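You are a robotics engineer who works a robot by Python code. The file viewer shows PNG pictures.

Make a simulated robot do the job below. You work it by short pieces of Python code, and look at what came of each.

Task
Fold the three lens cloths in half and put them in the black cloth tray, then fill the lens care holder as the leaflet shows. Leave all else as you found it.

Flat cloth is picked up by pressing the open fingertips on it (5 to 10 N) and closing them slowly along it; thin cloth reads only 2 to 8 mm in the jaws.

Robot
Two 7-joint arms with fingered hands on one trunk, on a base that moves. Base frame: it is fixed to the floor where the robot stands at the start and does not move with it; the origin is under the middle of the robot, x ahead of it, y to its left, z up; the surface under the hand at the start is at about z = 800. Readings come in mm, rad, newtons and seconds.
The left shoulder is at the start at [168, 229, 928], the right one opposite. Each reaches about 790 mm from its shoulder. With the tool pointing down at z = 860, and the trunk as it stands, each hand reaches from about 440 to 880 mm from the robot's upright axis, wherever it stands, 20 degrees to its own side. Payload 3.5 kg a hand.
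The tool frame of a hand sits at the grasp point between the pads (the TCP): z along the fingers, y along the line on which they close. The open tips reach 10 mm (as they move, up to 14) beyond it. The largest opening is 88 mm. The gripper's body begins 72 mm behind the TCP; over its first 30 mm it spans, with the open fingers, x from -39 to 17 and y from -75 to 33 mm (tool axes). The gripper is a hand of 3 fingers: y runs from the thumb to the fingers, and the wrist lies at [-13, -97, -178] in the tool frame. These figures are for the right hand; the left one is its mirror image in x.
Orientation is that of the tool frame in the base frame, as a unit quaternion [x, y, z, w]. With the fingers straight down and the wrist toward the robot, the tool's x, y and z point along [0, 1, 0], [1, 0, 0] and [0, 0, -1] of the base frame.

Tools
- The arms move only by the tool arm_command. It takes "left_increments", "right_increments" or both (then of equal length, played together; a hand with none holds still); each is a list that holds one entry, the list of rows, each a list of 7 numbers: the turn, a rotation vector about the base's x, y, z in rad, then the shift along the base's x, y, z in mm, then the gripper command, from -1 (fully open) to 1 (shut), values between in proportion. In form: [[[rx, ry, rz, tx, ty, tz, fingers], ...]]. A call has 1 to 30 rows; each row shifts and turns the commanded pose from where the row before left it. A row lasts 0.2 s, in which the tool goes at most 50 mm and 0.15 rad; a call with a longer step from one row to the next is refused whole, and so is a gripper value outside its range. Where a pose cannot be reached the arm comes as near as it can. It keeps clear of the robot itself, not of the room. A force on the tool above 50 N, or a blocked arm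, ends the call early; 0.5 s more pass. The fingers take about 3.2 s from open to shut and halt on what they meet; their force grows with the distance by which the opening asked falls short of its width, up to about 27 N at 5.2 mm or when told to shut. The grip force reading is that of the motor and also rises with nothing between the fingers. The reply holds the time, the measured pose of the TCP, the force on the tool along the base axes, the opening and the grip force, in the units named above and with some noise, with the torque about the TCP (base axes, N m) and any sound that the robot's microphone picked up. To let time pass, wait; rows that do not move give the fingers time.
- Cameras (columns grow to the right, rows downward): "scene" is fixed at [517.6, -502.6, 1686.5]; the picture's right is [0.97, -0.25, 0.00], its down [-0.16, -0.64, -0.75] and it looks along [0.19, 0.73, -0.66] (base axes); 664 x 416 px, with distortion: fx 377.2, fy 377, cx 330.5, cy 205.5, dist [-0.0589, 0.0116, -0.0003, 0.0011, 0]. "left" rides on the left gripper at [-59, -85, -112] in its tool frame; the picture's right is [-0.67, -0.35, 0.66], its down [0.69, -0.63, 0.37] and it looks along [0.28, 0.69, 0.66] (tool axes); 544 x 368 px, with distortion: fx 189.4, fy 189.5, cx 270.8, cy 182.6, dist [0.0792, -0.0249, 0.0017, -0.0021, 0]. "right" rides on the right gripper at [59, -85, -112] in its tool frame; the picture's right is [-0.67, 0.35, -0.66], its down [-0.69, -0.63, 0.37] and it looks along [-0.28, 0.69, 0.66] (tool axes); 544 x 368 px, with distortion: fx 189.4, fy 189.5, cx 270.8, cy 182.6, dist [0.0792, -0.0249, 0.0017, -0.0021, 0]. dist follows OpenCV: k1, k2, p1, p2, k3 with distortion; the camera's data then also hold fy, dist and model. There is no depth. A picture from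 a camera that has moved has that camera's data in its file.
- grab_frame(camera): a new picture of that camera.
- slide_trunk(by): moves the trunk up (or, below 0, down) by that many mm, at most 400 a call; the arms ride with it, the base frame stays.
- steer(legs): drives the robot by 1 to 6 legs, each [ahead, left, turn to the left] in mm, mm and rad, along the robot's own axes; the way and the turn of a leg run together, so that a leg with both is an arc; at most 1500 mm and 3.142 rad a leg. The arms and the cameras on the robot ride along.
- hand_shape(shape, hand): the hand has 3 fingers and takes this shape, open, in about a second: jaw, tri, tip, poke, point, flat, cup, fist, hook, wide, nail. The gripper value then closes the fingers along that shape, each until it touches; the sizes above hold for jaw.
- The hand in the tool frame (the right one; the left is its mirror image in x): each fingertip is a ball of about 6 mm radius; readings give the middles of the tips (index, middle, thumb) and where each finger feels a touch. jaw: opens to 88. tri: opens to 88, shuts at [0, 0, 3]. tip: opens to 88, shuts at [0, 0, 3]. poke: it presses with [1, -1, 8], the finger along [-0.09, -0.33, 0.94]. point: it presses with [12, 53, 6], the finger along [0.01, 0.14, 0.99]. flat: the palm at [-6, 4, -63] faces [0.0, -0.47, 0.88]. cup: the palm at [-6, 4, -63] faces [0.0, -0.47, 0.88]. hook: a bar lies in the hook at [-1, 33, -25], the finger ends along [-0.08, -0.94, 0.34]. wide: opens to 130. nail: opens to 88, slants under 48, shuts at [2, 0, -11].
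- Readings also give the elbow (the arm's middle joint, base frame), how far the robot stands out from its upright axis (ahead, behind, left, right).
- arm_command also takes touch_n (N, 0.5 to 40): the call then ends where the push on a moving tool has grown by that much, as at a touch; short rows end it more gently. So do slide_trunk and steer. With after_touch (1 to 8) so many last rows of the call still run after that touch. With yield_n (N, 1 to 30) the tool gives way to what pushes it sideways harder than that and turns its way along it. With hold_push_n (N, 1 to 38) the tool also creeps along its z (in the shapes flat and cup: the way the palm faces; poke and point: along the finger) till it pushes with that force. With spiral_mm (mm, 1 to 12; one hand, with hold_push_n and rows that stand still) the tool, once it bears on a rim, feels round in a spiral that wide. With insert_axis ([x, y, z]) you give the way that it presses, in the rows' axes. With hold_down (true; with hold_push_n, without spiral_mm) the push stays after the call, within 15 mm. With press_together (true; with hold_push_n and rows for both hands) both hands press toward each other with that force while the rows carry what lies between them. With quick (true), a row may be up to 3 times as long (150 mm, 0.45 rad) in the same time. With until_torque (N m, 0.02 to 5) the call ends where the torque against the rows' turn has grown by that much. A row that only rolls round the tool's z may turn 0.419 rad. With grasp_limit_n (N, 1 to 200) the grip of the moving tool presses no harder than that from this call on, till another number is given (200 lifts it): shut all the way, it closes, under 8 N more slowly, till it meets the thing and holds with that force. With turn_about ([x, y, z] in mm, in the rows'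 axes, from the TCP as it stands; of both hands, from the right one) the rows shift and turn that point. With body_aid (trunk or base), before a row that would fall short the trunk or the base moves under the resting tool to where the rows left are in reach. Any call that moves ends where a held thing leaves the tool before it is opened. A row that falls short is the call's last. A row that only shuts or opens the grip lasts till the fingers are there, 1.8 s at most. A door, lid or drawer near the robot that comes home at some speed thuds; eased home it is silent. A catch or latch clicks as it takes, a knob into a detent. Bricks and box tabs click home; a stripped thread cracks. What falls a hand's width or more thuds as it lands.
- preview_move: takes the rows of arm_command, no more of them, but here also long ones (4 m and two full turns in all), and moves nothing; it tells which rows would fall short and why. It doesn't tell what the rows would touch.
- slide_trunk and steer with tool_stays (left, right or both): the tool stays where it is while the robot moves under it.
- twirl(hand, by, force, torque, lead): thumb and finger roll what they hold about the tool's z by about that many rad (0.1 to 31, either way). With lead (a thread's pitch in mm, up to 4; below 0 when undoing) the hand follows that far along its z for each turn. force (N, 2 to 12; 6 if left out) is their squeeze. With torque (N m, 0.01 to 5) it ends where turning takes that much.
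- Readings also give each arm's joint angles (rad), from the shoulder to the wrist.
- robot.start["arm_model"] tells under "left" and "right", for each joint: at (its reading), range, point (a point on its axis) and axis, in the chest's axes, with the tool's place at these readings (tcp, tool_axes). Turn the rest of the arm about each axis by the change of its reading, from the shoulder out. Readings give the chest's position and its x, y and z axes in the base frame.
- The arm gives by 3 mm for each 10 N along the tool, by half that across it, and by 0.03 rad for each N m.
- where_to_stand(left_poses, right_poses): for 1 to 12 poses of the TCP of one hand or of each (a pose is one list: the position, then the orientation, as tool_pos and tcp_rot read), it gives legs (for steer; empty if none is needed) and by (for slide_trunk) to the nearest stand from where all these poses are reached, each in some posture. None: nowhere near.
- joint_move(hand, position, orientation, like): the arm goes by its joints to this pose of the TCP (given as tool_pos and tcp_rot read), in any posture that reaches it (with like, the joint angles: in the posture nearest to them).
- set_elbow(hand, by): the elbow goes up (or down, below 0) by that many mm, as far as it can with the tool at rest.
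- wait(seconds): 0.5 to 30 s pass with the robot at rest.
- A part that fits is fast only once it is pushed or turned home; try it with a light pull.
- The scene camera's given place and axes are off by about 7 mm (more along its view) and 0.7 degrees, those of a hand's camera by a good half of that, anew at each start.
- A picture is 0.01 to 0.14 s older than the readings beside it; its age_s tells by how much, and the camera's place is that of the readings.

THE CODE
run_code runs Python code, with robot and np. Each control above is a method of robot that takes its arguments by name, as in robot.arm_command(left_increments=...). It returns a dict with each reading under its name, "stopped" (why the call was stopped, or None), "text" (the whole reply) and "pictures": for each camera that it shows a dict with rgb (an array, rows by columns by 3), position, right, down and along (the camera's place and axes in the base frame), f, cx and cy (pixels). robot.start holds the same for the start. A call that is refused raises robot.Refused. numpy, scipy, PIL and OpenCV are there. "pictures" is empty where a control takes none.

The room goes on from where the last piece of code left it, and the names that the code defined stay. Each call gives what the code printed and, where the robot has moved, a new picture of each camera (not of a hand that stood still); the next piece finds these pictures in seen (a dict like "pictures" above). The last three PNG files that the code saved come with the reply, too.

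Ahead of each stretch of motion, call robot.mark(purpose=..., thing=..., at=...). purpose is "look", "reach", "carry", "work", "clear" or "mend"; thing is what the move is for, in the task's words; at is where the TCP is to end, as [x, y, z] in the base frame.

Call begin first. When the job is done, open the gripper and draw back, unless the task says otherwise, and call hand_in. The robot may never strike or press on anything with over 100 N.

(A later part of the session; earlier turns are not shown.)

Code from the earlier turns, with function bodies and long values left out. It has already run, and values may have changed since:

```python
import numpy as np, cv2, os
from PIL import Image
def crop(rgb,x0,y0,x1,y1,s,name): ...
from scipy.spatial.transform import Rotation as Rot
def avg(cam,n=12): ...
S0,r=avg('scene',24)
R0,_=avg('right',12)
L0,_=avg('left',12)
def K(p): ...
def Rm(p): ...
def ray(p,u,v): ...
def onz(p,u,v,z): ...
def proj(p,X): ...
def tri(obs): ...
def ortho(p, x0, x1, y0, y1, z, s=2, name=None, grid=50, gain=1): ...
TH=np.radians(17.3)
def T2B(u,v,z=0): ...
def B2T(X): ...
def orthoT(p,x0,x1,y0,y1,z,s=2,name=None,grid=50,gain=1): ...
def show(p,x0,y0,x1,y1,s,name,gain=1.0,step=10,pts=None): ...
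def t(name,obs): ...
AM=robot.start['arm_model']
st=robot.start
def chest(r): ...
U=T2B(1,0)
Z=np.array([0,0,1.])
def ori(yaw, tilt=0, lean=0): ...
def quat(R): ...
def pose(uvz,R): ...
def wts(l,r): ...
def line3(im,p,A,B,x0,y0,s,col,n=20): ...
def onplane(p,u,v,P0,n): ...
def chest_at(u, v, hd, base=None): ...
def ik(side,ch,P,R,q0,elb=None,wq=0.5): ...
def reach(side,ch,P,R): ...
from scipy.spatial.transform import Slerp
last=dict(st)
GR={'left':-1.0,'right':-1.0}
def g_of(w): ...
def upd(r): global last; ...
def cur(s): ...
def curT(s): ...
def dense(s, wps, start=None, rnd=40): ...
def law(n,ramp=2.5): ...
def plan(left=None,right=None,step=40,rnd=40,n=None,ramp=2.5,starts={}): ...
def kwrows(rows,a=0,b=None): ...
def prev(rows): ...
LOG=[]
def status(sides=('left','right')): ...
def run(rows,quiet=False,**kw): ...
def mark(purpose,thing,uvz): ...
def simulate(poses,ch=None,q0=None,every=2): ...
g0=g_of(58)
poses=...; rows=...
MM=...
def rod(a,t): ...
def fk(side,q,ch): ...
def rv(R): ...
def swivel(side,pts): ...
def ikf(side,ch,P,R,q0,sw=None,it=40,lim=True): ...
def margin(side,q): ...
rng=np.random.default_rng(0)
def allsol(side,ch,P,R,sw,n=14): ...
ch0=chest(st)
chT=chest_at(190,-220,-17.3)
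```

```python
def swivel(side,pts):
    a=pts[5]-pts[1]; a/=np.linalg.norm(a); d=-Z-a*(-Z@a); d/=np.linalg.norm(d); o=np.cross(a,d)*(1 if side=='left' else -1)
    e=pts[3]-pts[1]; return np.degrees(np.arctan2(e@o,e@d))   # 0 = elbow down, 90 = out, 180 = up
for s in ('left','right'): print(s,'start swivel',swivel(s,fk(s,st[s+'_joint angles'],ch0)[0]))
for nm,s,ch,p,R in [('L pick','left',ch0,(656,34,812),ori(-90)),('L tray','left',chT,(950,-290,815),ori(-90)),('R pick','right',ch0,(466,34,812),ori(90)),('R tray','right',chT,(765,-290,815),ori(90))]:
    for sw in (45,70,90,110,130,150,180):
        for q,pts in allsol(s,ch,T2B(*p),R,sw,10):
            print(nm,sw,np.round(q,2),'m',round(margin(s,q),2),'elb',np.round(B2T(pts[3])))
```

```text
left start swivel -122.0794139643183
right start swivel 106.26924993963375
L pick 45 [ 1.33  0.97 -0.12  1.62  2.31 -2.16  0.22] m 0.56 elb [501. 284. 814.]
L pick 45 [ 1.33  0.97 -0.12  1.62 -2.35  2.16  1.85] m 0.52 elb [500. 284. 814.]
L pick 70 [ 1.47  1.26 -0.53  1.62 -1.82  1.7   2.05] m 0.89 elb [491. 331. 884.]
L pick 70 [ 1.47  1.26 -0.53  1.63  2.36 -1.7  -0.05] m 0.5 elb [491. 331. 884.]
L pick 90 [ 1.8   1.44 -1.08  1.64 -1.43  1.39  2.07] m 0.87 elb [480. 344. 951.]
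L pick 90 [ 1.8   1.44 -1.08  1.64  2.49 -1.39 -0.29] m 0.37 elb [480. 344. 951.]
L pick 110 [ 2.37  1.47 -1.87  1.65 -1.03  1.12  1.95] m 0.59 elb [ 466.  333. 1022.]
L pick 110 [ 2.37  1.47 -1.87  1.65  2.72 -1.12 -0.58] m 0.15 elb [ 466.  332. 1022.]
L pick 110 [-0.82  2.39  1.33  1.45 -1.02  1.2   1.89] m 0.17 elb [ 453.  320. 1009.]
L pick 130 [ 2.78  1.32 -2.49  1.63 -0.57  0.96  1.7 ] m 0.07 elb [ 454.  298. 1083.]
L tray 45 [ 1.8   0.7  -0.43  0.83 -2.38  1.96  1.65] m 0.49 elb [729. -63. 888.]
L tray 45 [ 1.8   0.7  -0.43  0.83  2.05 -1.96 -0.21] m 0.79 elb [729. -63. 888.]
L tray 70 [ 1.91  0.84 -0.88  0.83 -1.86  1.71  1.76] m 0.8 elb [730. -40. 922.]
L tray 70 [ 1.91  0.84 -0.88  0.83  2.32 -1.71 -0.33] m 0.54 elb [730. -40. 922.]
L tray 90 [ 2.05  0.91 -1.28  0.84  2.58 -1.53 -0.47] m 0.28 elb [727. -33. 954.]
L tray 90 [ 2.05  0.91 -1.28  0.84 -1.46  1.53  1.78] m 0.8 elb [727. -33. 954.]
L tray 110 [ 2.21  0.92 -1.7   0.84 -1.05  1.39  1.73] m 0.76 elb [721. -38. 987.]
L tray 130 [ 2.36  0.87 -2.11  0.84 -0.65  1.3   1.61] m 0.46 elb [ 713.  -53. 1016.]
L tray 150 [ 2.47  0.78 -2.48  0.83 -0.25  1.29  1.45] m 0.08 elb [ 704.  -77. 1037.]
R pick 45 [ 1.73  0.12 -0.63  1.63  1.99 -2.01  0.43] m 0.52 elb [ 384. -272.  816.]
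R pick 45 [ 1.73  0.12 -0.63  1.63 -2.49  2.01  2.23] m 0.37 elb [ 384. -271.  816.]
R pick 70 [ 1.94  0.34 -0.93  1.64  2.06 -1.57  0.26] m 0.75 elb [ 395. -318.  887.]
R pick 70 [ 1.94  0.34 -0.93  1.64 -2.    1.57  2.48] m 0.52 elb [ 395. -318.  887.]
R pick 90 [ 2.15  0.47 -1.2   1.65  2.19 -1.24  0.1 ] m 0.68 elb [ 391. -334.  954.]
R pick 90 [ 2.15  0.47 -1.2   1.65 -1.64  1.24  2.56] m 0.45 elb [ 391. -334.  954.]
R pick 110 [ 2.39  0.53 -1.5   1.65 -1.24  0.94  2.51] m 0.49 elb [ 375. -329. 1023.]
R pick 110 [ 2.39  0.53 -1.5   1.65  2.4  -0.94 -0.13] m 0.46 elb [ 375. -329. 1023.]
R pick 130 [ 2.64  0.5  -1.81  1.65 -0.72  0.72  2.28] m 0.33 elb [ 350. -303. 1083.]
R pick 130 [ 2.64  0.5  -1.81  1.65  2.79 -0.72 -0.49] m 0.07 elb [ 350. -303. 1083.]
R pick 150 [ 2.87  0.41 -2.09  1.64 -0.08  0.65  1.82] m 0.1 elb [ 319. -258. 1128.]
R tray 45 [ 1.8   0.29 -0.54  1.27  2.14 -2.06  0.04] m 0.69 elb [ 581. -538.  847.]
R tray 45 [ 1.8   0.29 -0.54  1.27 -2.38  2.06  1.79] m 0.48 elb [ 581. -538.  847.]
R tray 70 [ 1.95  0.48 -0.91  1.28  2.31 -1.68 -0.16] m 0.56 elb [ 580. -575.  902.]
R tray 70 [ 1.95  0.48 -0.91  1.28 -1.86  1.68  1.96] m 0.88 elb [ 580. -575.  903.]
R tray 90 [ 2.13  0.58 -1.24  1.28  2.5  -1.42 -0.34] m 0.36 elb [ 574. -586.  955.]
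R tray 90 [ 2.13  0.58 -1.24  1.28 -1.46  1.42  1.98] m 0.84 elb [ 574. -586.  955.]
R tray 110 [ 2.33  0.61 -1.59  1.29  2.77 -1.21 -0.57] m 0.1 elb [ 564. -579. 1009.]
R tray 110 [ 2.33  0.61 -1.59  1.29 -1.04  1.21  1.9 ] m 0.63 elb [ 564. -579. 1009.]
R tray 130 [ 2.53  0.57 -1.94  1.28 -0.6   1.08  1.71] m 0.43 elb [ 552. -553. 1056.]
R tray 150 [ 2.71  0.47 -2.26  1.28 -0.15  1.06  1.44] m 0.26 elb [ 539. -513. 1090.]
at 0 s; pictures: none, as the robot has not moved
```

```python
chH=chest_at(190,40,-17.3)
seedA={'left':np.array([2.05,0.91,-1.28,0.84,-1.46,1.53,1.78]),'right':np.array([2.13,0.58,-1.24,1.28,-1.46,1.42,1.98])}
seedB={'left':np.array([1.91,0.84,-0.88,0.83,2.32,-1.71,-0.33]),'right':np.array([1.95,0.48,-0.91,1.28,2.31,-1.68,-0.16])}
def both(s,ch,p,R,sws=(70,90,110)):
    out=[]
    for nm,sd in (('A',seedA),('B',seedB)):
        for sw in sws:
            q,e,pts=ikf(s,ch,T2B(*p),R,sd[s],sw,it=80,lim=False)
            out.append('%s%d m%.2f%s [%.1f %.1f %.1f]'%(nm,sw,margin(s,q),'!' if e>1 else '',*q[4:]))
    return ' '.join(out)+' elb '+str(np.round(B2T(pts[3])))
for p,yaw,tilt in [((912,337,812),0,0),((912,337,812),-30,10),((783,325,812),-20,0),((794,-121,880),-45,10),((794,-121,880),-70,10),((822,120,860),-45,30),((822,120,860),-30,30),((940,-72,850),-45,30),((700,193,850),-45,30),((970,212,850),-60,30),((980,85,812),-70,15),((757,58,860),-60,30),((757,58,860),-90,40)]:
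    print(p,yaw,tilt,both('left',chH,p,ori(yaw,tilt)))
chH=chest_at(190,120,0)
for p,yaw,tilt in [((794,-121,880),45,10),((822,-62,860),45,30),((940,-72,850),45,30),((900,72,850),45,30),((980,85,812),70,15)]:
    print('R',p,yaw,tilt,both('right',chH,p,ori(yaw,tilt)))
```

```text
(912, 337, 812) 0 0 A70 m-0.16 [-2.5 1.7 3.2] A90 m-0.37 [-2.2 1.4 3.4] A110 m-0.51 [-1.8 1.1 3.5] B70 m0.81 [1.7 -1.7 1.1] B90 m0.81 [1.8 -1.4 1.0] B110 m0.55 [1.9 -1.1 0.9] elb [ 553.  465. 1012.]
(912, 337, 812) -30 10 A70 m0.39 [-2.2 1.6 2.6] A90 m0.25 [-1.9 1.3 2.8] A110 m0.19 [-1.6 0.9 2.8] B70 m0.86 [1.8 -1.6 0.4] B90 m0.81 [1.9 -1.3 0.3] B110 m0.55 [2.1 -0.9 0.2] elb [ 550.  468. 1011.]
(783, 325, 812) -20 0 A70 m0.03 [-2.2 1.7 3.0] A90 m-0.15 [-1.9 1.3 3.1] A110 m-0.16 [-1.6 0.9 3.2] B70 m0.40 [2.0 -1.7 0.8] B90 m0.42 [1.9 -1.3 0.7] B110 m0.19 [2.0 -0.9 0.5] elb [ 438.  488. 1033.]
(794, -121, 880) -45 10 A70 m-0.09 [-2.9 2.2 3.1] A90 m-0.40 [-2.5 1.8 3.4] A110 m-0.61 [-2.1 1.4 3.6] B70 m0.71 [1.8 -2.2 1.5] B90 m0.76 [1.8 -1.8 1.4] B110 m0.50 [1.8 -1.4 1.3] elb [ 694.  221. 1060.]
(794, -121, 880) -70 10 A70 m0.16 [-2.4 1.8 2.8] A90 m-0.05 [-2.1 1.5 3.1] A110 m-0.17 [-1.8 1.1 3.2] B70 m0.80 [1.8 -1.8 0.8] B90 m0.78 [1.9 -1.5 0.7] B110 m0.49 [2.0 -1.1 0.6] elb [ 692.  246. 1059.]
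(822, 120, 860) -45 30 A70 m-0.03 [-2.9 2.2 2.7] A90 m-0.10 [-2.5 1.8 3.1] A110 m-0.40 [-2.3 1.3 3.4] B70 m0.28 [1.8 -2.2 1.1] B90 m0.25 [1.7 -1.8 1.1] B110 m0.14 [1.6 -1.3 1.0] elb [ 611.  404. 1061.]
(822, 120, 860) -30 30 A70 m-0.46 [-3.3 2.6 2.6] A90 m-0.15 [-2.8 2.1 3.2] A110 m-0.52 [-2.5 1.7 3.5] B70 m0.24 [2.0 -2.6 1.6] B90 m0.29 [1.8 -2.1 1.5] B110 m0.29 [1.7 -1.7 1.4] elb [ 636.  379. 1058.]
(940, -72, 850) -45 30 A70 m-0.16 [-3.0 1.9 2.8] A90 m-0.04 [-2.7 1.7 3.0] A110 m-0.27 [-2.3 1.4 3.3] B70 m0.97 [1.3 -1.9 0.8] B90 m0.88 [1.5 -1.7 0.9] B110 m0.62 [1.6 -1.4 0.9] elb [ 710.  208. 1023.]
(700, 193, 850) -45 30 A70 m-0.15 [-2.6 2.3 2.8] A90 m-0.15 [-2.3 1.8 3.2] A110 m-1.44 [-2.3 1.3 3.5] B70 m-0.15 [2.2 -2.3 1.3] B90 m-0.11 [1.9 -1.8 1.1] B110 m-0.19 [1.8 -1.3 1.0] elb [ 480.  475. 1048.]
(970, 212, 850) -60 30 A70 m0.59 [-2.3 1.4 2.3] A90 m0.57 [-2.0 1.1 2.4] A110 m0.31 [-1.6 0.8 2.5] B70 m0.89 [1.7 -1.4 -0.0] B90 m0.87 [1.8 -1.1 -0.1] B110 m0.31 [1.9 -0.8 -0.2] elb [ 616.  415. 1035.]
(980, 85, 812) -70 15 A70 m0.77 [-2.1 1.5 2.2] A90 m0.72 [-1.7 1.2 2.3] A110 m0.71 [-1.3 0.9 2.3] B70 m0.97 [1.9 -1.5 -0.1] B90 m0.80 [2.1 -1.2 -0.2] B110 m0.56 [2.3 -0.9 -0.4] elb [ 686.  337. 1008.]
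(757, 58, 860) -60 30 A70 m0.04 [-2.8 2.2 2.7] A90 m-0.12 [-2.5 1.8 3.1] A110 m-0.42 [-2.3 1.3 3.4] B70 m0.12 [1.9 -2.2 1.2] B90 m0.10 [1.8 -1.8 1.1] B110 m0.09 [1.6 -1.3 1.0] elb [ 626.  387. 1063.]
(757, 58, 860) -90 40 A70 m0.08 [-2.3 1.6 2.5] A90 m0.06 [-2.1 1.2 2.7] A110 m-0.15 [-2.1 0.8 3.0] B70 m0.08 [1.7 -1.6 0.3] B90 m0.06 [1.6 -1.2 0.2] B110 m-0.15 [1.4 -0.8 0.3] elb [ 583.  428. 1060.]
R (794, -121, 880) 45 10 A70 m0.36 [-2.1 1.7 2.6] A90 m0.22 [-1.8 1.3 2.8] A110 m0.05 [-1.5 1.0 2.8] B70 m0.61 [2.1 -1.7 0.6] B90 m0.58 [2.1 -1.3 0.4] B110 m0.05 [2.2 -1.0 0.2] elb [ 480. -345. 1069.]
R (822, -62, 860) 45 30 A70 m0.14 [-2.7 1.9 2.7] A90 m0.02 [-2.4 1.5 3.0] A110 m-0.24 [-2.2 1.1 3.2] B70 m0.47 [1.6 -1.9 0.7] B90 m0.45 [1.6 -1.5 0.7] B110 m0.43 [1.6 -1.1 0.7] elb [ 542. -314. 1053.]
R (940, -72, 850) 45 30 A70 m0.26 [-2.6 1.6 2.5] A90 m0.23 [-2.3 1.3 2.8] A110 m0.05 [-2.0 1.0 3.0] B70 m0.98 [1.5 -1.6 0.3] B90 m0.96 [1.6 -1.3 0.3] B110 m0.61 [1.6 -1.0 0.3] elb [ 596. -270. 1028.]
R (900, 72, 850) 45 30 A70 m-0.02 [-2.9 1.8 2.7] A90 m0.01 [-2.6 1.5 3.0] A110 m-0.22 [-2.3 1.2 3.2] B70 m0.94 [1.4 -1.8 0.7] B90 m0.88 [1.5 -1.5 0.8] B110 m0.60 [1.6 -1.2 0.8] elb [ 634. -190. 1030.]
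R (980, 85, 812) 70 15 A70 m0.73 [-2.0 1.4 2.0] A90 m0.74 [-1.6 1.2 2.1] A110 m0.73 [-1.2 1.1 2.0] B70 m0.73 [1.9 -1.4 -0.3] B90 m0.70 [2.2 -1.2 -0.4] B110 m0.38 [2.5 -1.1 -0.5] elb [ 661. -128.  981.]
at 0 s; pictures: none, as the robot has not moved
```

```python
mark('reach','pink lens cloth',(466,34,870))
r=upd(robot.slide_trunk(by=90)); print(r['text']); status()
```

```text
t: 1.6
left_tool_pos: [350.0, 439.9, 1108.6]
left_tcp_rot: [0.707, 0.707, 0.001, -0.001]
left_ft_force: [0.3, 1.0, -0.3]
left_moment: [-0.2, -0.05, 0.09]
left_grip_width: 87.7
left_finger_force: 0.1
left_shape: jaw
left_fingertips: [[-4.7, 49.0, 2.1], [9.6, 49.5, 3.7], [0.3, -50.5, 1.2]]
left_joint angles: [2.656, 0.3, 1.422, 2.056, -1.009, -2.258, -1.025]
left_elbow: [327.0, 177.0, 1259.0]
right_tool_pos: [460.3, -5.2, 1142.5]
right_tcp_rot: [0.708, 0.706, -0.003, -0.002]
right_ft_force: [-1.7, -0.7, -0.8]
right_moment: [-0.18, -0.31, 0.06]
right_grip_width: 87.7
right_finger_force: 0.0
right_shape: jaw
right_fingertips: [[3.6, 49.0, 1.8], [-9.6, 49.9, 3.1], [-0.2, -50.1, 1.1]]
right_joint angles: [2.688, 0.892, -1.459, 1.738, -1.972, 1.93, -2.347]
right_elbow: [307.0, -296.0, 1274.0]
trunk travel left (down, up): [-114.0, 341.0]
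robot x, y, heading: [-1.8, -2.1, 0.001]
stands out: [520.0, 240.0, 510.0, 350.0]
chest position: [64.7, 0.5, 1026.4]
chest axes: [[0.9531, -0.0002, -0.3027], [0.0, 1.0, -0.0005], [0.3027, 0.0005, 0.9531]]
t 1.6 stopped None base [-2. -1.] -17.2 chest [64.7, 0.5, 1026.4]
  left [ 465.   315.9 1108.6] F [ 0.6  0.9 -0.3] w 87.7 gf 0.1 elbow [ 365.   72. 1259.] q [ 2.66  0.3   1.42  2.06 -1.01 -2.26 -1.02]
  right [ 437.9 -141.8 1142.5] F [-1.8 -0.2 -0.8] w 87.7 gf 0.0 elbow [ 205. -374. 1274.] q [ 2.69  0.89 -1.46  1.74 -1.97  1.93 -2.35]
at 2 s; pictures: scene, right, left
```

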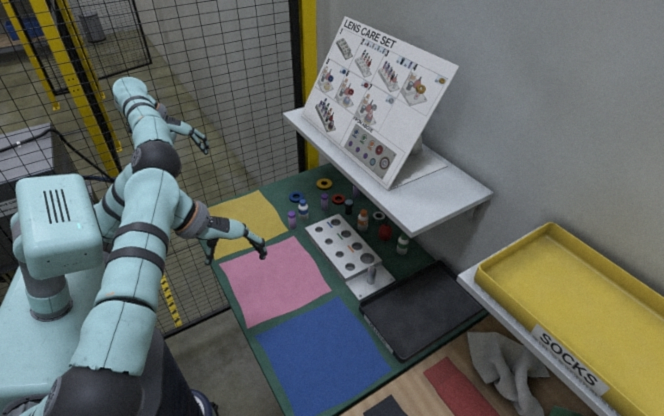

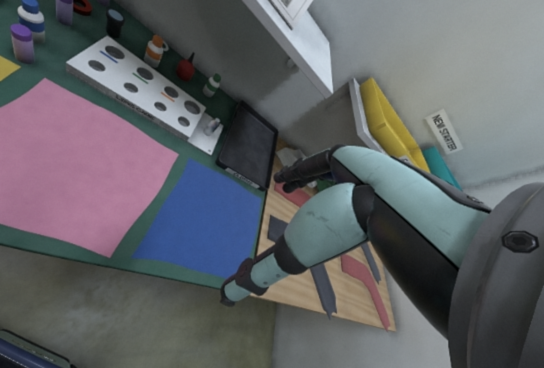

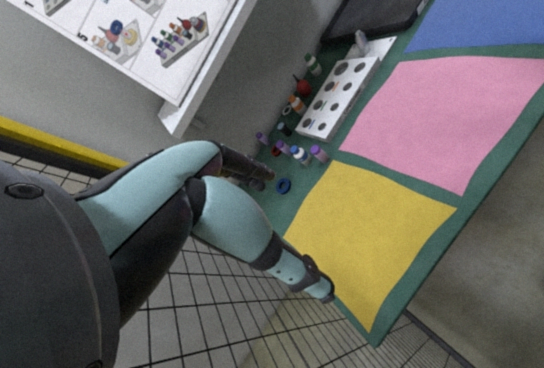

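```python
S1,_=avg('scene',12); R1,_=avg('right',10); L1,_=avg('left',10)
x0,y0,s=100,290,7
im=show(S1,100,290,300,416,7,None,1.8,10)
for z in range(0,901,100):
    line3(im,S1,[0,0,z],[300,0,z],x0,y0,s,(255,128,0))
    for x in (100,200,300):
        u,v=proj(S1,[x,0,z])[0]; cv2.circle(im,(int((u-x0+.5)*s),int((v-y0+.5)*s)),3,(255,0,0),-1); cv2.putText(im,'%d,%d'%(x,z),(int((u-x0)*s),int((v-y0)*s)),0,0.4,(255,255,0),1)
Image.fromarray(im).save('a.png')
show(L1,0,0,300,200,4.5,'b.png',1.0,10)
show(R1,0,0,300,220,4.5,'c.png',1.4,10)
o=wts([pose((945,-290,815),ori(-90,10))],[pose((765,-290,815),ori(90))])
```

```text
legs: [[375.0, -150.0, 0.0]]
by: 0.0
at 2 s; pictures: scene, a.png, b.png, c.png
```

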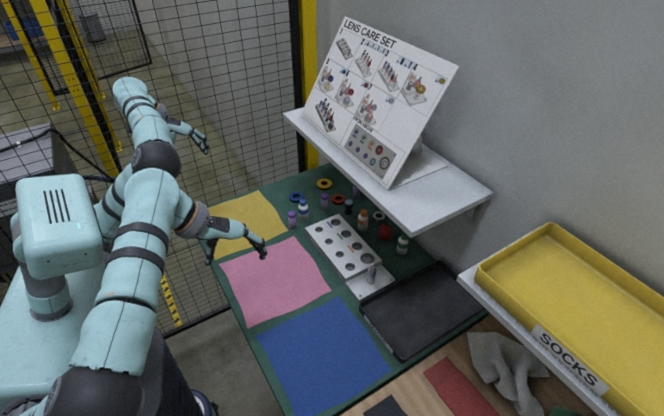

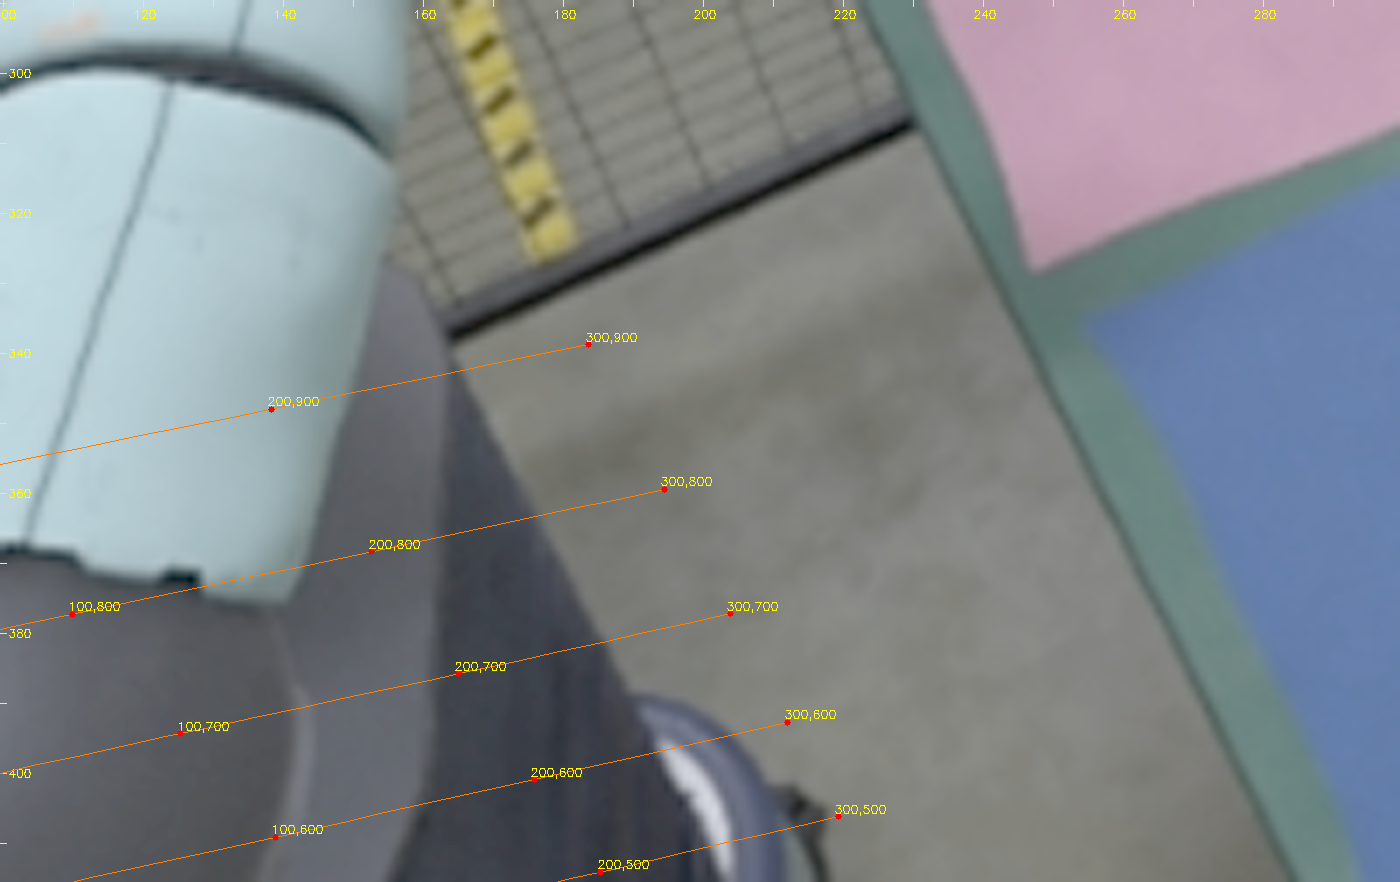

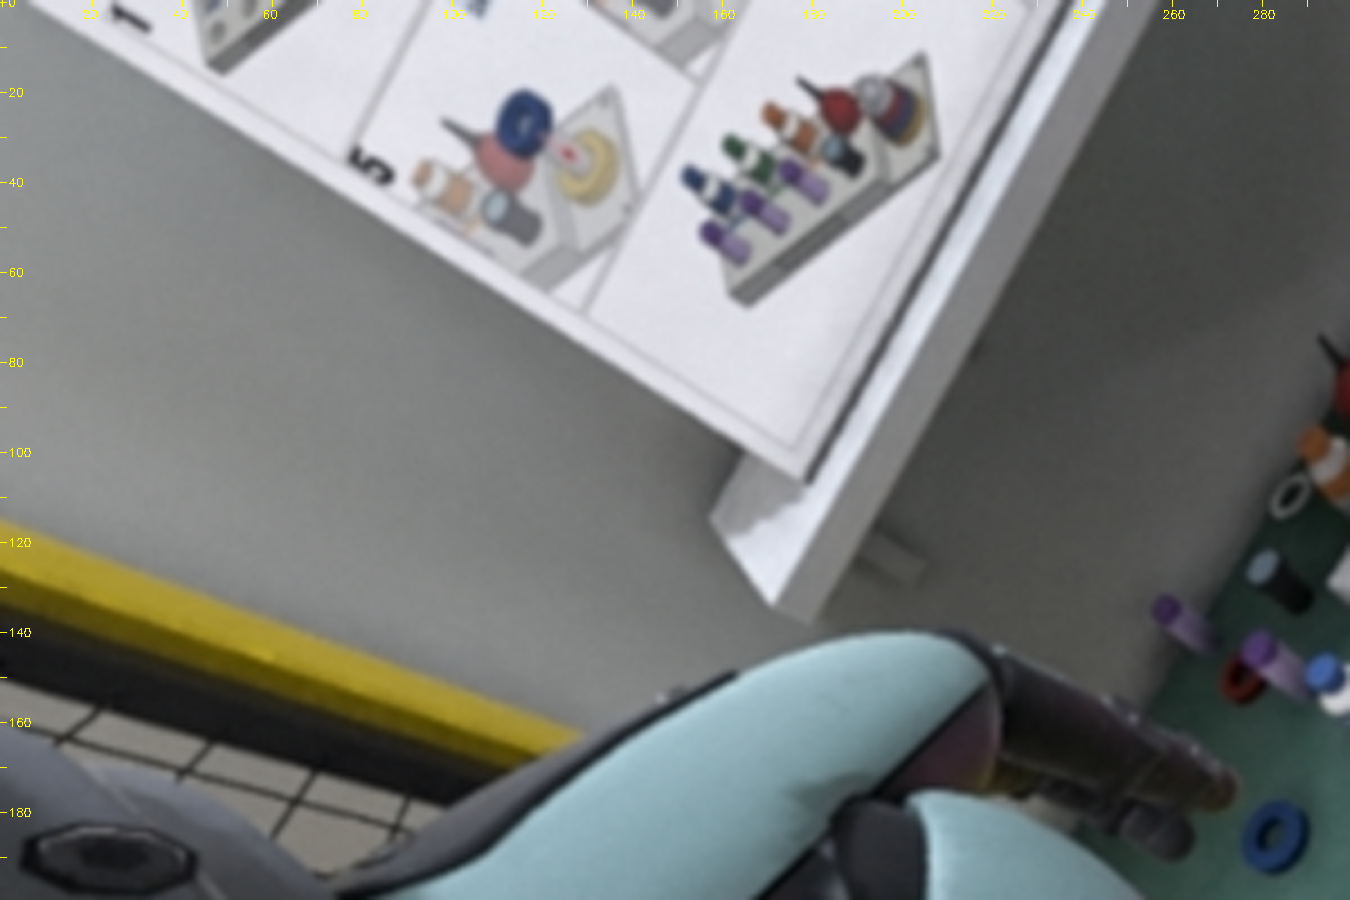

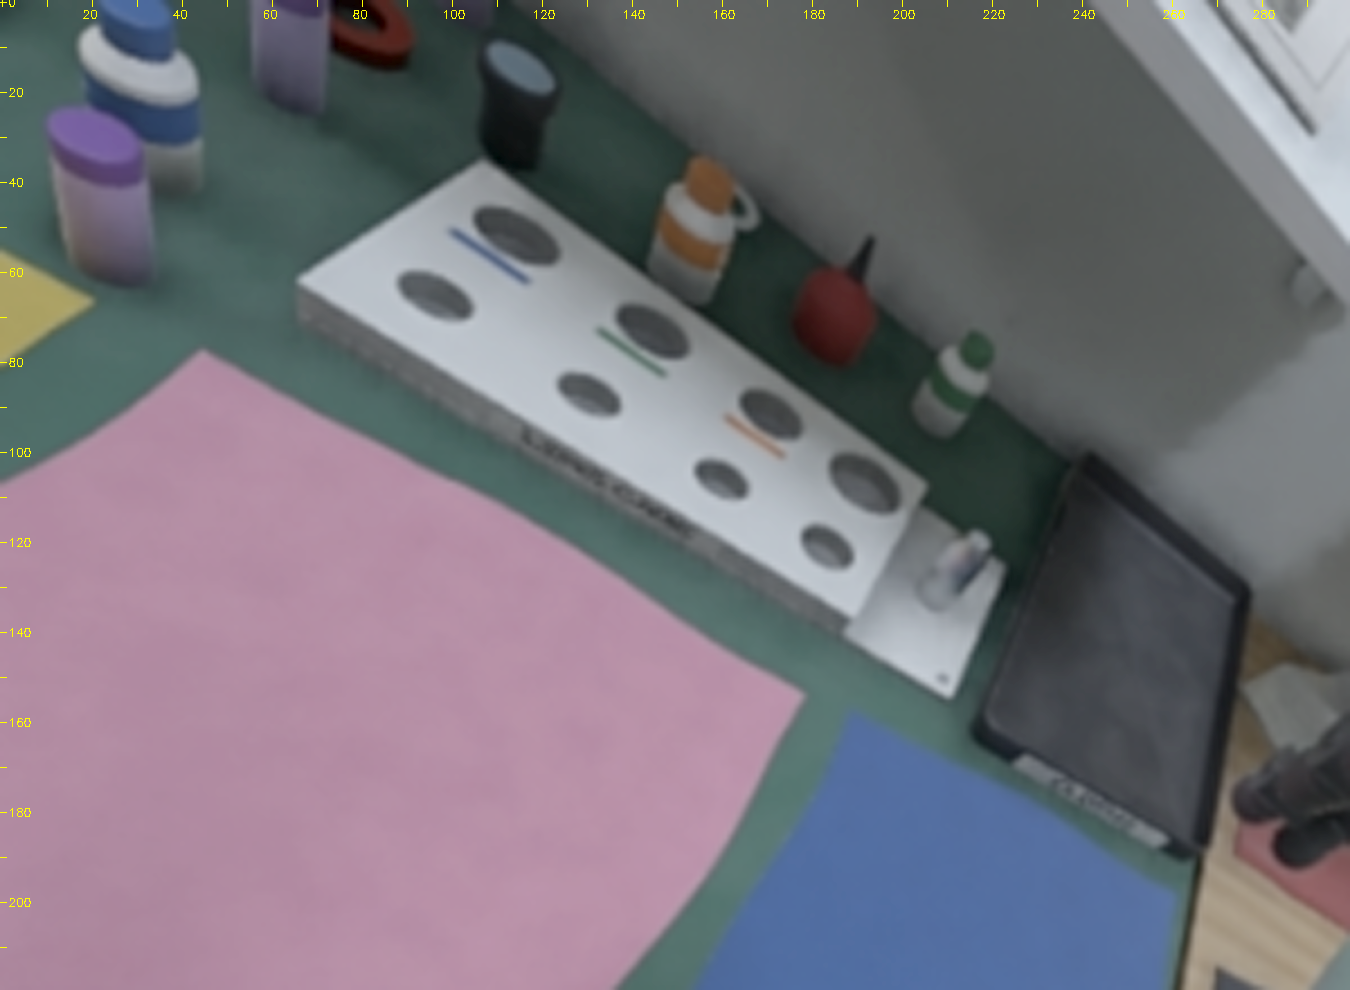

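```python
for y in (80,130,180,230):
    print(y,[np.round(onplane(S1,*uv,np.array([0,y,0.]),np.array([0,1.,0]))[[0,2]]) for uv in [(155,326),(163,338),(190,388),(202,415),(210,403),(217,410)]])
ch1=chest(last)
def relchest(r):
    c,C=chest(r); x,y,h=r['robot x, y, heading']; Rz=Rot.from_rotvec(-Z*h).as_matrix()
    return Rz@(c-[x,y,0]),Rz@C
base1=relchest(last)
for nm,s,ch,p,R in [('L hover','left',ch1,(650,34,870),ori(-90,10)),('L pick','left',ch1,(650,34,812),ori(-90,10)),('L hang','left',ch1,(650,34,930),ori(-90,10,22)),
   ('R hover','right',ch1,(470,34,870),ori(90,5)),('R pick','right',ch1,(470,34,812),ori(90,5)),('R hang','right',ch1,(470,34,930),ori(90,5,22))]:
    print(nm,round(reach(s,ch,T2B(*p),R)),both(s,ch,p,R,(50,70,90)))
chT=chest_at(240,-230,-17.3,base1)
for nm,s,ch,p,R in [('L hangT','left',chT,(945,-205,930),ori(-90,10,22)),('L tray','left',chT,(945,-300,815),ori(-90,10)),('R hangT','right',chT,(765,-205,930),ori(90,5,22)),('R tray','right',chT,(765,-300,815),ori(90,5))]:
    print(nm,round(reach(s,ch,T2B(*p),R)),both(s,ch,p,R,(50,70,90)))
```

```text
80 [array([217., 856.]), array([219., 797.]), array([211., 493.]), array([197., 272.]), array([243., 353.]), array([252., 284.])]
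130 [array([191., 785.]), array([193., 721.]), array([185., 391.]), array([169., 150.]), array([219., 239.]), array([229., 164.])]
180 [array([165., 714.]), array([168., 645.]), array([159., 288.]), array([142.,  29.]), array([196., 125.]), array([206.,  43.])]
230 [array([140., 643.]), array([142., 569.]), array([132., 186.]), array([114., -92.]), array([172.,  10.]), array([184., -77.])]
L hover 458 A50 m0.55 [-2.3 1.8 1.9] A70 m0.92 [-1.9 1.5 2.0] A90 m0.91 [-1.6 1.2 2.1] B50 m0.89 [2.0 -1.8 -0.1] B70 m0.80 [2.1 -1.5 -0.3] B90 m0.66 [2.2 -1.2 -0.4] elb [ 443.  348. 1037.]
L pick 462 A50 m0.53 [-2.3 1.7 1.8] A70 m0.89 [-2.0 1.4 2.0] A90 m0.92 [-1.6 1.1 2.1] B50 m0.94 [1.9 -1.7 -0.3] B70 m0.90 [2.0 -1.4 -0.4] B90 m0.76 [2.1 -1.1 -0.5] elb [ 443.  347. 1006.]
L hang 463 A50 m0.96 [-1.8 1.5 1.8] A70 m0.95 [-1.4 1.3 1.8] A90 m0.94 [-1.0 1.0 1.7] B50 m0.64 [2.2 -1.5 -0.4] B70 m0.47 [2.4 -1.3 -0.6] B90 m0.20 [2.7 -1.0 -0.9] elb [ 422.  377. 1042.]
R hover 465 A50 m0.45 [-2.4 1.8 2.1] A70 m0.68 [-2.0 1.4 2.3] A90 m0.59 [-1.7 1.1 2.4] B50 m0.54 [1.8 -1.8 0.1] B70 m0.70 [1.9 -1.4 0.0] B90 m0.80 [2.1 -1.1 -0.1] elb [ 344. -323. 1041.]
R pick 468 A50 m0.45 [-2.4 1.6 2.1] A70 m0.68 [-2.1 1.3 2.3] A90 m0.58 [-1.7 1.0 2.4] B50 m0.54 [1.7 -1.6 -0.0] B70 m0.69 [1.8 -1.3 -0.1] B90 m0.77 [2.0 -1.0 -0.2] elb [ 344. -322. 1010.]
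R hang 448 A50 m0.68 [-2.0 1.4 2.2] A70 m0.72 [-1.6 1.1 2.3] A90 m0.78 [-1.2 0.8 2.2] B50 m0.68 [2.0 -1.4 -0.1] B70 m0.77 [2.1 -1.1 -0.3] B90 m0.53 [2.3 -0.8 -0.5] elb [ 329. -372. 1047.]
L hangT 516 A50 m1.06 [-1.8 1.6 1.7] A70 m1.23 [-1.4 1.3 1.7] A90 m1.24 [-1.0 1.1 1.6] B50 m0.60 [2.3 -1.6 -0.6] B70 m0.39 [2.5 -1.3 -0.7] B90 m0.09 [2.8 -1.1 -1.0] elb [ 693.  106. 1044.]
L tray 535 A50 m0.54 [-2.3 1.6 1.8] A70 m0.91 [-1.9 1.3 2.0] A90 m1.00 [-1.6 1.1 2.0] B50 m1.05 [1.7 -1.6 -0.4] B70 m0.93 [1.9 -1.3 -0.4] B90 m0.70 [2.2 -1.1 -0.6] elb [ 728.    4. 1010.]
R hangT 496 A50 m0.65 [-1.9 1.4 2.0] A70 m0.80 [-1.5 1.2 2.0] A90 m0.90 [-1.1 0.9 2.0] B50 m0.65 [2.1 -1.4 -0.3] B70 m0.61 [2.3 -1.2 -0.5] B90 m0.32 [2.5 -0.9 -0.7] elb [ 579. -579. 1047.]
R tray 488 A50 m0.56 [-2.3 1.7 1.8] A70 m0.87 [-1.9 1.4 2.0] A90 m0.96 [-1.6 1.1 2.0] B50 m0.72 [1.9 -1.7 -0.2] B70 m0.84 [2.0 -1.4 -0.3] B90 m0.65 [2.2 -1.1 -0.5] elb [ 568. -608. 1011.]
at 2 s; pictures: none, as the robot has not moved
```

```python
CAM={'left':np.array([-59,-85,-112.]),'right':np.array([59,-85,-112.])}
def jsim(s,q1,ch=None,n=12,q0=None):
    ch=ch or chest(last); q0=np.array(last[s+'_joint angles']) if q0 is None else q0
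    for f in np.linspace(0,1,n+1):
        pts,tcp,TR,_=fk(s,q0+(q1-q0)*f,ch)
        print('%.2f'%f,'tcp',np.round(B2T(tcp)),'tips',np.round(B2T(tcp+TR@[0,55,5])),'cam',np.round(B2T(tcp+TR@CAM[s])),'wr',np.round(B2T(pts[5])),'elb',np.round(B2T(pts[3])))
qL,e,pts=ikf('left',ch1,T2B(650,40,900),ori(-90,10),seedB['left'],65,it=80); print(qL,e); jsim('left',qL)
qR,e,pts=ikf('right',ch1,T2B(470,20,900),ori(90,5),seedB['right'],65,it=80); print(qR,e); jsim('right',qR)
```

```text
[ 1.2304291   1.10296915 -0.48294981  1.58477584  2.10289698 -1.62222777
 -0.20070986] 0.011278126347536492
0.00 tcp [ 460.  317. 1111.] tips [ 512.  301. 1106.] cam [ 360.  286. 1222.] wr [ 370.  358. 1288.] elb [ 365.   72. 1259.]
0.08 tcp [ 490.  369. 1153.] tips [ 545.  365. 1160.] cam [ 379.  303. 1233.] wr [ 357.  365. 1306.] elb [ 394.   88. 1239.]
0.17 tcp [ 507.  411. 1212.] tips [ 559.  413. 1231.] cam [ 395.  316. 1253.] wr [ 347.  361. 1325.] elb [ 419.  105. 1216.]
0.25 tcp [ 518.  428. 1281.] tips [ 564.  430. 1311.] cam [ 410.  320. 1279.] wr [ 344.  346. 1346.] elb [ 440.  124. 1191.]
0.33 tcp [ 531.  413. 1349.] tips [ 571.  407. 1387.] cam [ 428.  309. 1305.] wr [ 350.  321. 1364.] elb [ 458.  143. 1165.]
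0.42 tcp [ 553.  365. 1402.] tips [ 588.  347. 1441.] cam [ 450.  283. 1324.] wr [ 367.  288. 1375.] elb [ 471.  164. 1138.]
0.50 tcp [ 588.  292. 1423.] tips [ 618.  262. 1458.] cam [ 479.  245. 1327.] wr [ 395.  251. 1377.] elb [ 480.  186. 1111.]
0.58 tcp [ 631.  209. 1403.] tips [ 657.  167. 1429.] cam [ 511.  202. 1309.] wr [ 432.  212. 1366.] elb [ 484.  208. 1084.]
0.67 tcp [ 673.  130. 1341.] tips [ 693.   81. 1356.] cam [ 542.  162. 1269.] wr [ 475.  177. 1339.] elb [ 485.  232. 1057.]
0.75 tcp [ 702.   70. 1244.] tips [ 715.   16. 1249.] cam [ 567.  132. 1210.] wr [ 522.  148. 1295.] elb [ 481.  256. 1032.]
0.83 tcp [ 709.   35. 1126.] tips [ 716.  -19. 1125.] cam [ 580.  116. 1139.] wr [ 567.  130. 1235.] elb [ 474.  281. 1009.]
0.92 tcp [ 691.   27. 1006.] tips [ 693.  -28. 1002.] cam [ 581.  114. 1067.] wr [ 605.  125. 1161.] elb [463. 306. 989.]
1.00 tcp [650.  40. 900.] tips [651. -15. 895.] cam [ 572.  125. 1000.] wr [ 632.  137. 1077.] elb [448. 331. 972.]
[ 1.66654156  0.30027175 -0.87942558  1.54942554  1.96827598 -1.58034182
  0.06691999] 0.01657333716010353
0.00 tcp [ 432. -141. 1146.] tips [ 485. -157. 1141.] cam [ 369.  -59. 1258.] wr [ 336. -123. 1324.] elb [ 205. -374. 1273.]
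0.08 tcp [ 419.  -69. 1118.] tips [ 470.  -77. 1101.] cam [ 370.  -31. 1258.] wr [ 354. -116. 1305.] elb [ 227. -369. 1258.]
0.17 tcp [3.950e+02 1.000e+00 1.117e+03] tips [ 442.    3. 1088.] cam [ 377.  -12. 1268.] wr [ 370. -108. 1286.] elb [ 249. -365. 1240.]
0.25 tcp [ 377.   60. 1143.] tips [ 415.   71. 1105.] cam [ 396.   -5. 1280.] wr [ 385. -102. 1266.] elb [ 268. -361. 1220.]
0.33 tcp [ 379.   98. 1189.] tips [ 405.  120. 1145.] cam [ 428.  -11. 1284.] wr [ 398.  -96. 1245.] elb [ 286. -356. 1198.]
0.42 tcp [ 410.  112. 1233.] tips [ 423.  144. 1190.] cam [ 468.  -25. 1269.] wr [ 410.  -91. 1225.] elb [ 302. -352. 1174.]
0.50 tcp [ 466.  105. 1254.] tips [ 467.  147. 1217.] cam [ 504.  -41. 1231.] wr [ 421.  -87. 1204.] elb [ 315. -348. 1148.]
0.58 tcp [ 530.   86. 1237.] tips [ 524.  135. 1212.] cam [ 524.  -54. 1176.] wr [ 431.  -83. 1183.] elb [ 326. -343. 1121.]
0.67 tcp [ 582.   64. 1181.] tips [ 573.  117. 1168.] cam [ 523.  -61. 1115.] wr [ 440.  -80. 1163.] elb [ 335. -338. 1093.]
0.75 tcp [ 602.   46. 1099.] tips [ 597.  101. 1095.] cam [ 502.  -62. 1061.] wr [ 448.  -78. 1142.] elb [ 340. -333. 1064.]
0.83 tcp [ 585.   36. 1013.] tips [ 585.   91. 1013.] cam [ 467.  -60. 1025.] wr [ 455.  -77. 1121.] elb [ 343. -328. 1035.]
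0.92 tcp [536.  29. 943.] tips [538.  84. 941.] cam [ 430.  -60. 1008.] wr [ 462.  -77. 1100.] elb [ 343. -321. 1006.]
1.00 tcp [470.  20. 900.] tips [470.  75. 895.] cam [ 401.  -65. 1006.] wr [ 467.  -77. 1078.] elb [ 341. -315.  977.]
at 2 s; pictures: none, as the robot has not moved
```

```python
def jeval(s,q0,q1,ch,n=16):
    T=[];Wv=[];Um=[]
    for f in np.linspace(0,1,n+1):
        pts,tcp,TR,_=fk(s,q0+(q1-q0)*f,ch); T.append(tcp)
        a=[B2T(tcp+TR@[0,55,5]),B2T(tcp+TR@[0,-55,5]),B2T(tcp+TR@CAM[s])]
        Wv.append(max(a[0][1]+10,a[1][1]+10,a[2][1]+25,B2T(pts[5])[1]+50,B2T(pts[3])[1]+55)); Um.append(max(a[0][0],a[1][0]))
    T=np.array(T); d=T[-1]-T[0]; tt=np.clip((T-T[0])@d/(d@d+1e-9),0,1)
    return np.linalg.norm(T-T[0]-tt[:,None]*d,axis=1).max(),max(Wv),max(Um),T[:,2].min()-min(T[0,2],T[-1,2])
for s,cands,yaws in (('left',[(650,40,900),(600,100,950),(560,150,1000),(520,100,1100)],(-90,-60,-30)),('right',[(470,20,900),(470,-50,950),(470,-100,1000)],(90,60,30))):
    q0=np.array(last[s+'_joint angles']); res=[]
    for p in cands:
        for yaw in yaws:
            for nm,sd in (('A',seedA),('B',seedB)):
                for sw in (50,80,110):
                    q,e,pts=ikf(s,ch1,T2B(*p),ori(yaw,5),sd[s],sw,it=60)
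                    if e<1: res.append((np.round(jeval(s,q0,q,ch1)),p,yaw,nm,sw,np.round(q,2)))
    for br in 'AB':
        for x in sorted([x for x in res if x[3]==br],key=lambda x:x[0][0])[:6]: print(s,x)
```

```text
left (array([413., 621., 604.,   0.]), (560, 150, 1000), -60, 'A', 50, array([ 0.94,  1.25,  0.18,  2.  , -2.32,  2.15,  2.39]))
left (array([415., 599., 644.,   0.]), (600, 100, 950), -60, 'A', 50, array([ 1.01,  1.08, -0.02,  1.93, -2.47,  2.04,  2.42]))
left (array([420., 607., 621.,   0.]), (560, 150, 1000), -30, 'A', 50, array([ 1.01,  1.2 ,  0.12,  2.14, -2.84,  2.47,  2.7 ]))
left (array([424., 621., 632.,   0.]), (560, 150, 1000), -90, 'A', 50, array([ 1.01,  1.25,  0.09,  1.8 , -2.09,  2.21,  1.82]))
left (array([427., 600., 672.,   0.]), (600, 100, 950), -90, 'A', 50, array([ 1.08,  1.09, -0.08,  1.71, -2.2 ,  2.09,  1.84]))
left (array([435., 576., 692.,   0.]), (650, 40, 900), -60, 'A', 50, array([ 1.11,  0.92, -0.23,  1.73, -2.57,  1.87,  2.45]))
left (array([223., 468., 647.,   0.]), (560, 150, 1000), -30, 'B', 50, array([ 1.01,  1.2 ,  0.12,  2.14,  2.23, -2.47,  1.48]))
left (array([241., 448., 689.,   0.]), (600, 100, 950), -30, 'B', 50, array([ 1.05,  1.03, -0.07,  2.06,  1.89, -2.34,  1.35]))
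left (array([245., 475., 654.,   0.]), (560, 150, 1000), -60, 'B', 50, array([ 0.94,  1.25,  0.18,  2.  ,  2.31, -2.15,  0.74]))
left (array([264., 453., 694.,   0.]), (600, 100, 950), -60, 'B', 50, array([ 1.01,  1.08, -0.02,  1.93,  2.04, -2.04,  0.65]))
left (array([265., 455., 660.,   0.]), (560, 150, 1000), -90, 'B', 50, array([ 1.01,  1.25,  0.09,  1.8 ,  2.62, -2.21,  0.25]))
left (array([278., 427., 740.,   0.]), (650, 40, 900), -30, 'B', 50, array([ 1.13,  0.87, -0.27,  1.85,  1.54, -2.1 ,  1.16]))
right (array([ 46., -34., 539.,   0.]), (470, -100, 1000), 90, 'A', 110, array([ 2.26,  0.86, -1.52,  1.63, -1.04,  1.16,  2.02]))
right (array([ 55.,  15., 546.,   0.]), (470, -50, 950), 90, 'A', 110, array([ 2.19,  0.72, -1.52,  1.64, -1.14,  1.02,  2.18]))
right (array([ 55., -32., 543.,   0.]), (470, -100, 1000), 90, 'A', 80, array([ 1.88,  0.73, -0.95,  1.62, -1.64,  1.57,  2.12]))
right (array([ 61.,  15., 549.,   0.]), (470, -50, 950), 90, 'A', 80, array([ 1.83,  0.6 , -1.  ,  1.63, -1.73,  1.45,  2.25]))
right (array([ 61., -32., 538.,   0.]), (470, -100, 1000), 60, 'A', 80, array([ 1.86,  0.77, -0.91,  1.82, -1.99,  1.54,  2.82]))
right (array([ 63.,  15., 543.,   0.]), (470, -50, 950), 90, 'A', 50, array([ 1.57,  0.34, -0.58,  1.62, -2.32,  1.98,  2.04]))
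right (array([214.,  87., 570.,   0.]), (470, -100, 1000), 60, 'B', 110, array([ 2.28,  0.92, -1.49,  1.84,  2.22, -1.01,  0.3 ]))
right (array([217., 153., 555.,   0.]), (470, 20, 900), 60, 'B', 110, array([ 2.16,  0.52, -1.5 ,  1.75,  1.76, -0.91,  0.68]))
right (array([218., 112., 561.,   0.]), (470, -50, 950), 60, 'B', 110, array([ 2.21,  0.76, -1.48,  1.84,  1.98, -0.94,  0.49]))
right (array([221., 103., 554.,   0.]), (470, -100, 1000), 30, 'B', 110, array([ 2.29,  0.87, -1.42,  1.94,  1.89, -1.27,  1.19]))
right (array([227.,  87., 616.,   0.]), (470, -100, 1000), 90, 'B', 110, array([ 2.26,  0.86, -1.52,  1.63,  2.73, -1.16, -0.49]))
right (array([228., 107., 610.,   0.]), (470, -50, 950), 90, 'B', 110, array([ 2.19,  0.72, -1.52,  1.64,  2.55, -1.02, -0.42]))
at 2 s; pictures: none, as the robot has not moved
```

```python
def jmove(s,p,R,like):
    P=pose(p,R)
    r=upd(robot.joint_move(hand=s,position=P[:3],orientation=P[3:],like=[float(a) for a in like])); 
    extra=[l for l in r['text'].split('\n') if not any(l.startswith(x) for x in ('t:','left_','right_','trunk travel','robot x','stands out','chest '))]
    print(extra); status([s]); return r
pL=(648,38,885); pR=(474,32,885)
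qL,e,pts=ikf('left',ch1,T2B(*pL),ori(-90,10),seedB['left'],65,it=80)
qR,e2,pts=ikf('right',ch1,T2B(*pR),ori(90,5),seedA['right'],75,it=80)
print(np.round(qL,2),e,np.round(qR,2),e2)
mark('reach','pink lens cloth',pL)
try:
    jmove('left',pL,ori(-90,10),qL)
    mark('reach','pink lens cloth',pR)
    jmove('right',pR,ori(90,5),qR)
except robot.Refused as ex: print('refused',ex)
```

```text
[ 1.2   1.09 -0.48  1.6   2.07 -1.6  -0.21] 0.019025826486666352 [ 1.75  0.33 -1.04  1.51 -1.94  1.39  2.34] 0.00013813786019196517
[]
t 5.9 stopped None base [-2. -1.] -17.2 chest [64.7, 1.0, 1026.2]
  left [648.2  37.6 885.4] F [ 1.5  2.1 -0.4] w 87.8 gf 0.1 elbow [444. 336. 967.] q [ 1.2   1.11 -0.48  1.62  2.07 -1.58 -0.2 ]
[]
t 10.0 stopped None base [-2. -1.] -17.2 chest [65.7, 1.4, 1025.3]
  right [474.8  32.6 882.8] F [-0.4  1.  -1.2] w 87.7 gf 0.0 elbow [ 345. -316.  999.] q [ 1.74  0.33 -1.02  1.53 -1.96  1.4   2.35]
at 10 s; pictures: scene, right, left
```

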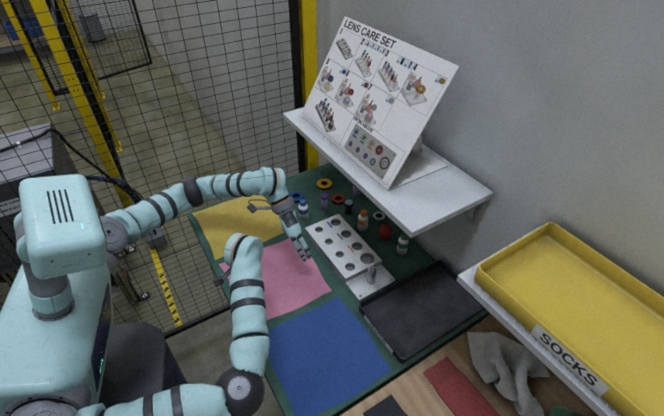

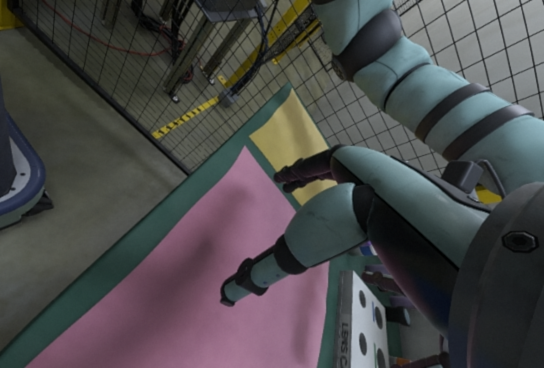

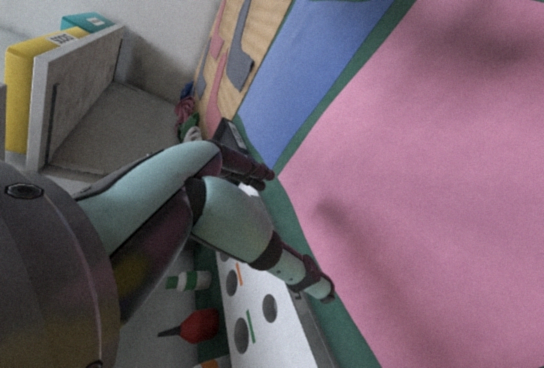

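```python
S2,_=avg('scene',10); R2,_=avg('right',10); L2,_=avg('left',10)
orthoT(R2,400,900,-150,480,803,1.8,'a.png',gain=1.5)
orthoT(L2,400,1020,-420,200,803,1.6,'b.png',gain=1.3)
show(S2,60,150,340,416,4,'c.png',1.5,10)
```

```text
at 10 s; pictures: a.png, b.png, c.png
```

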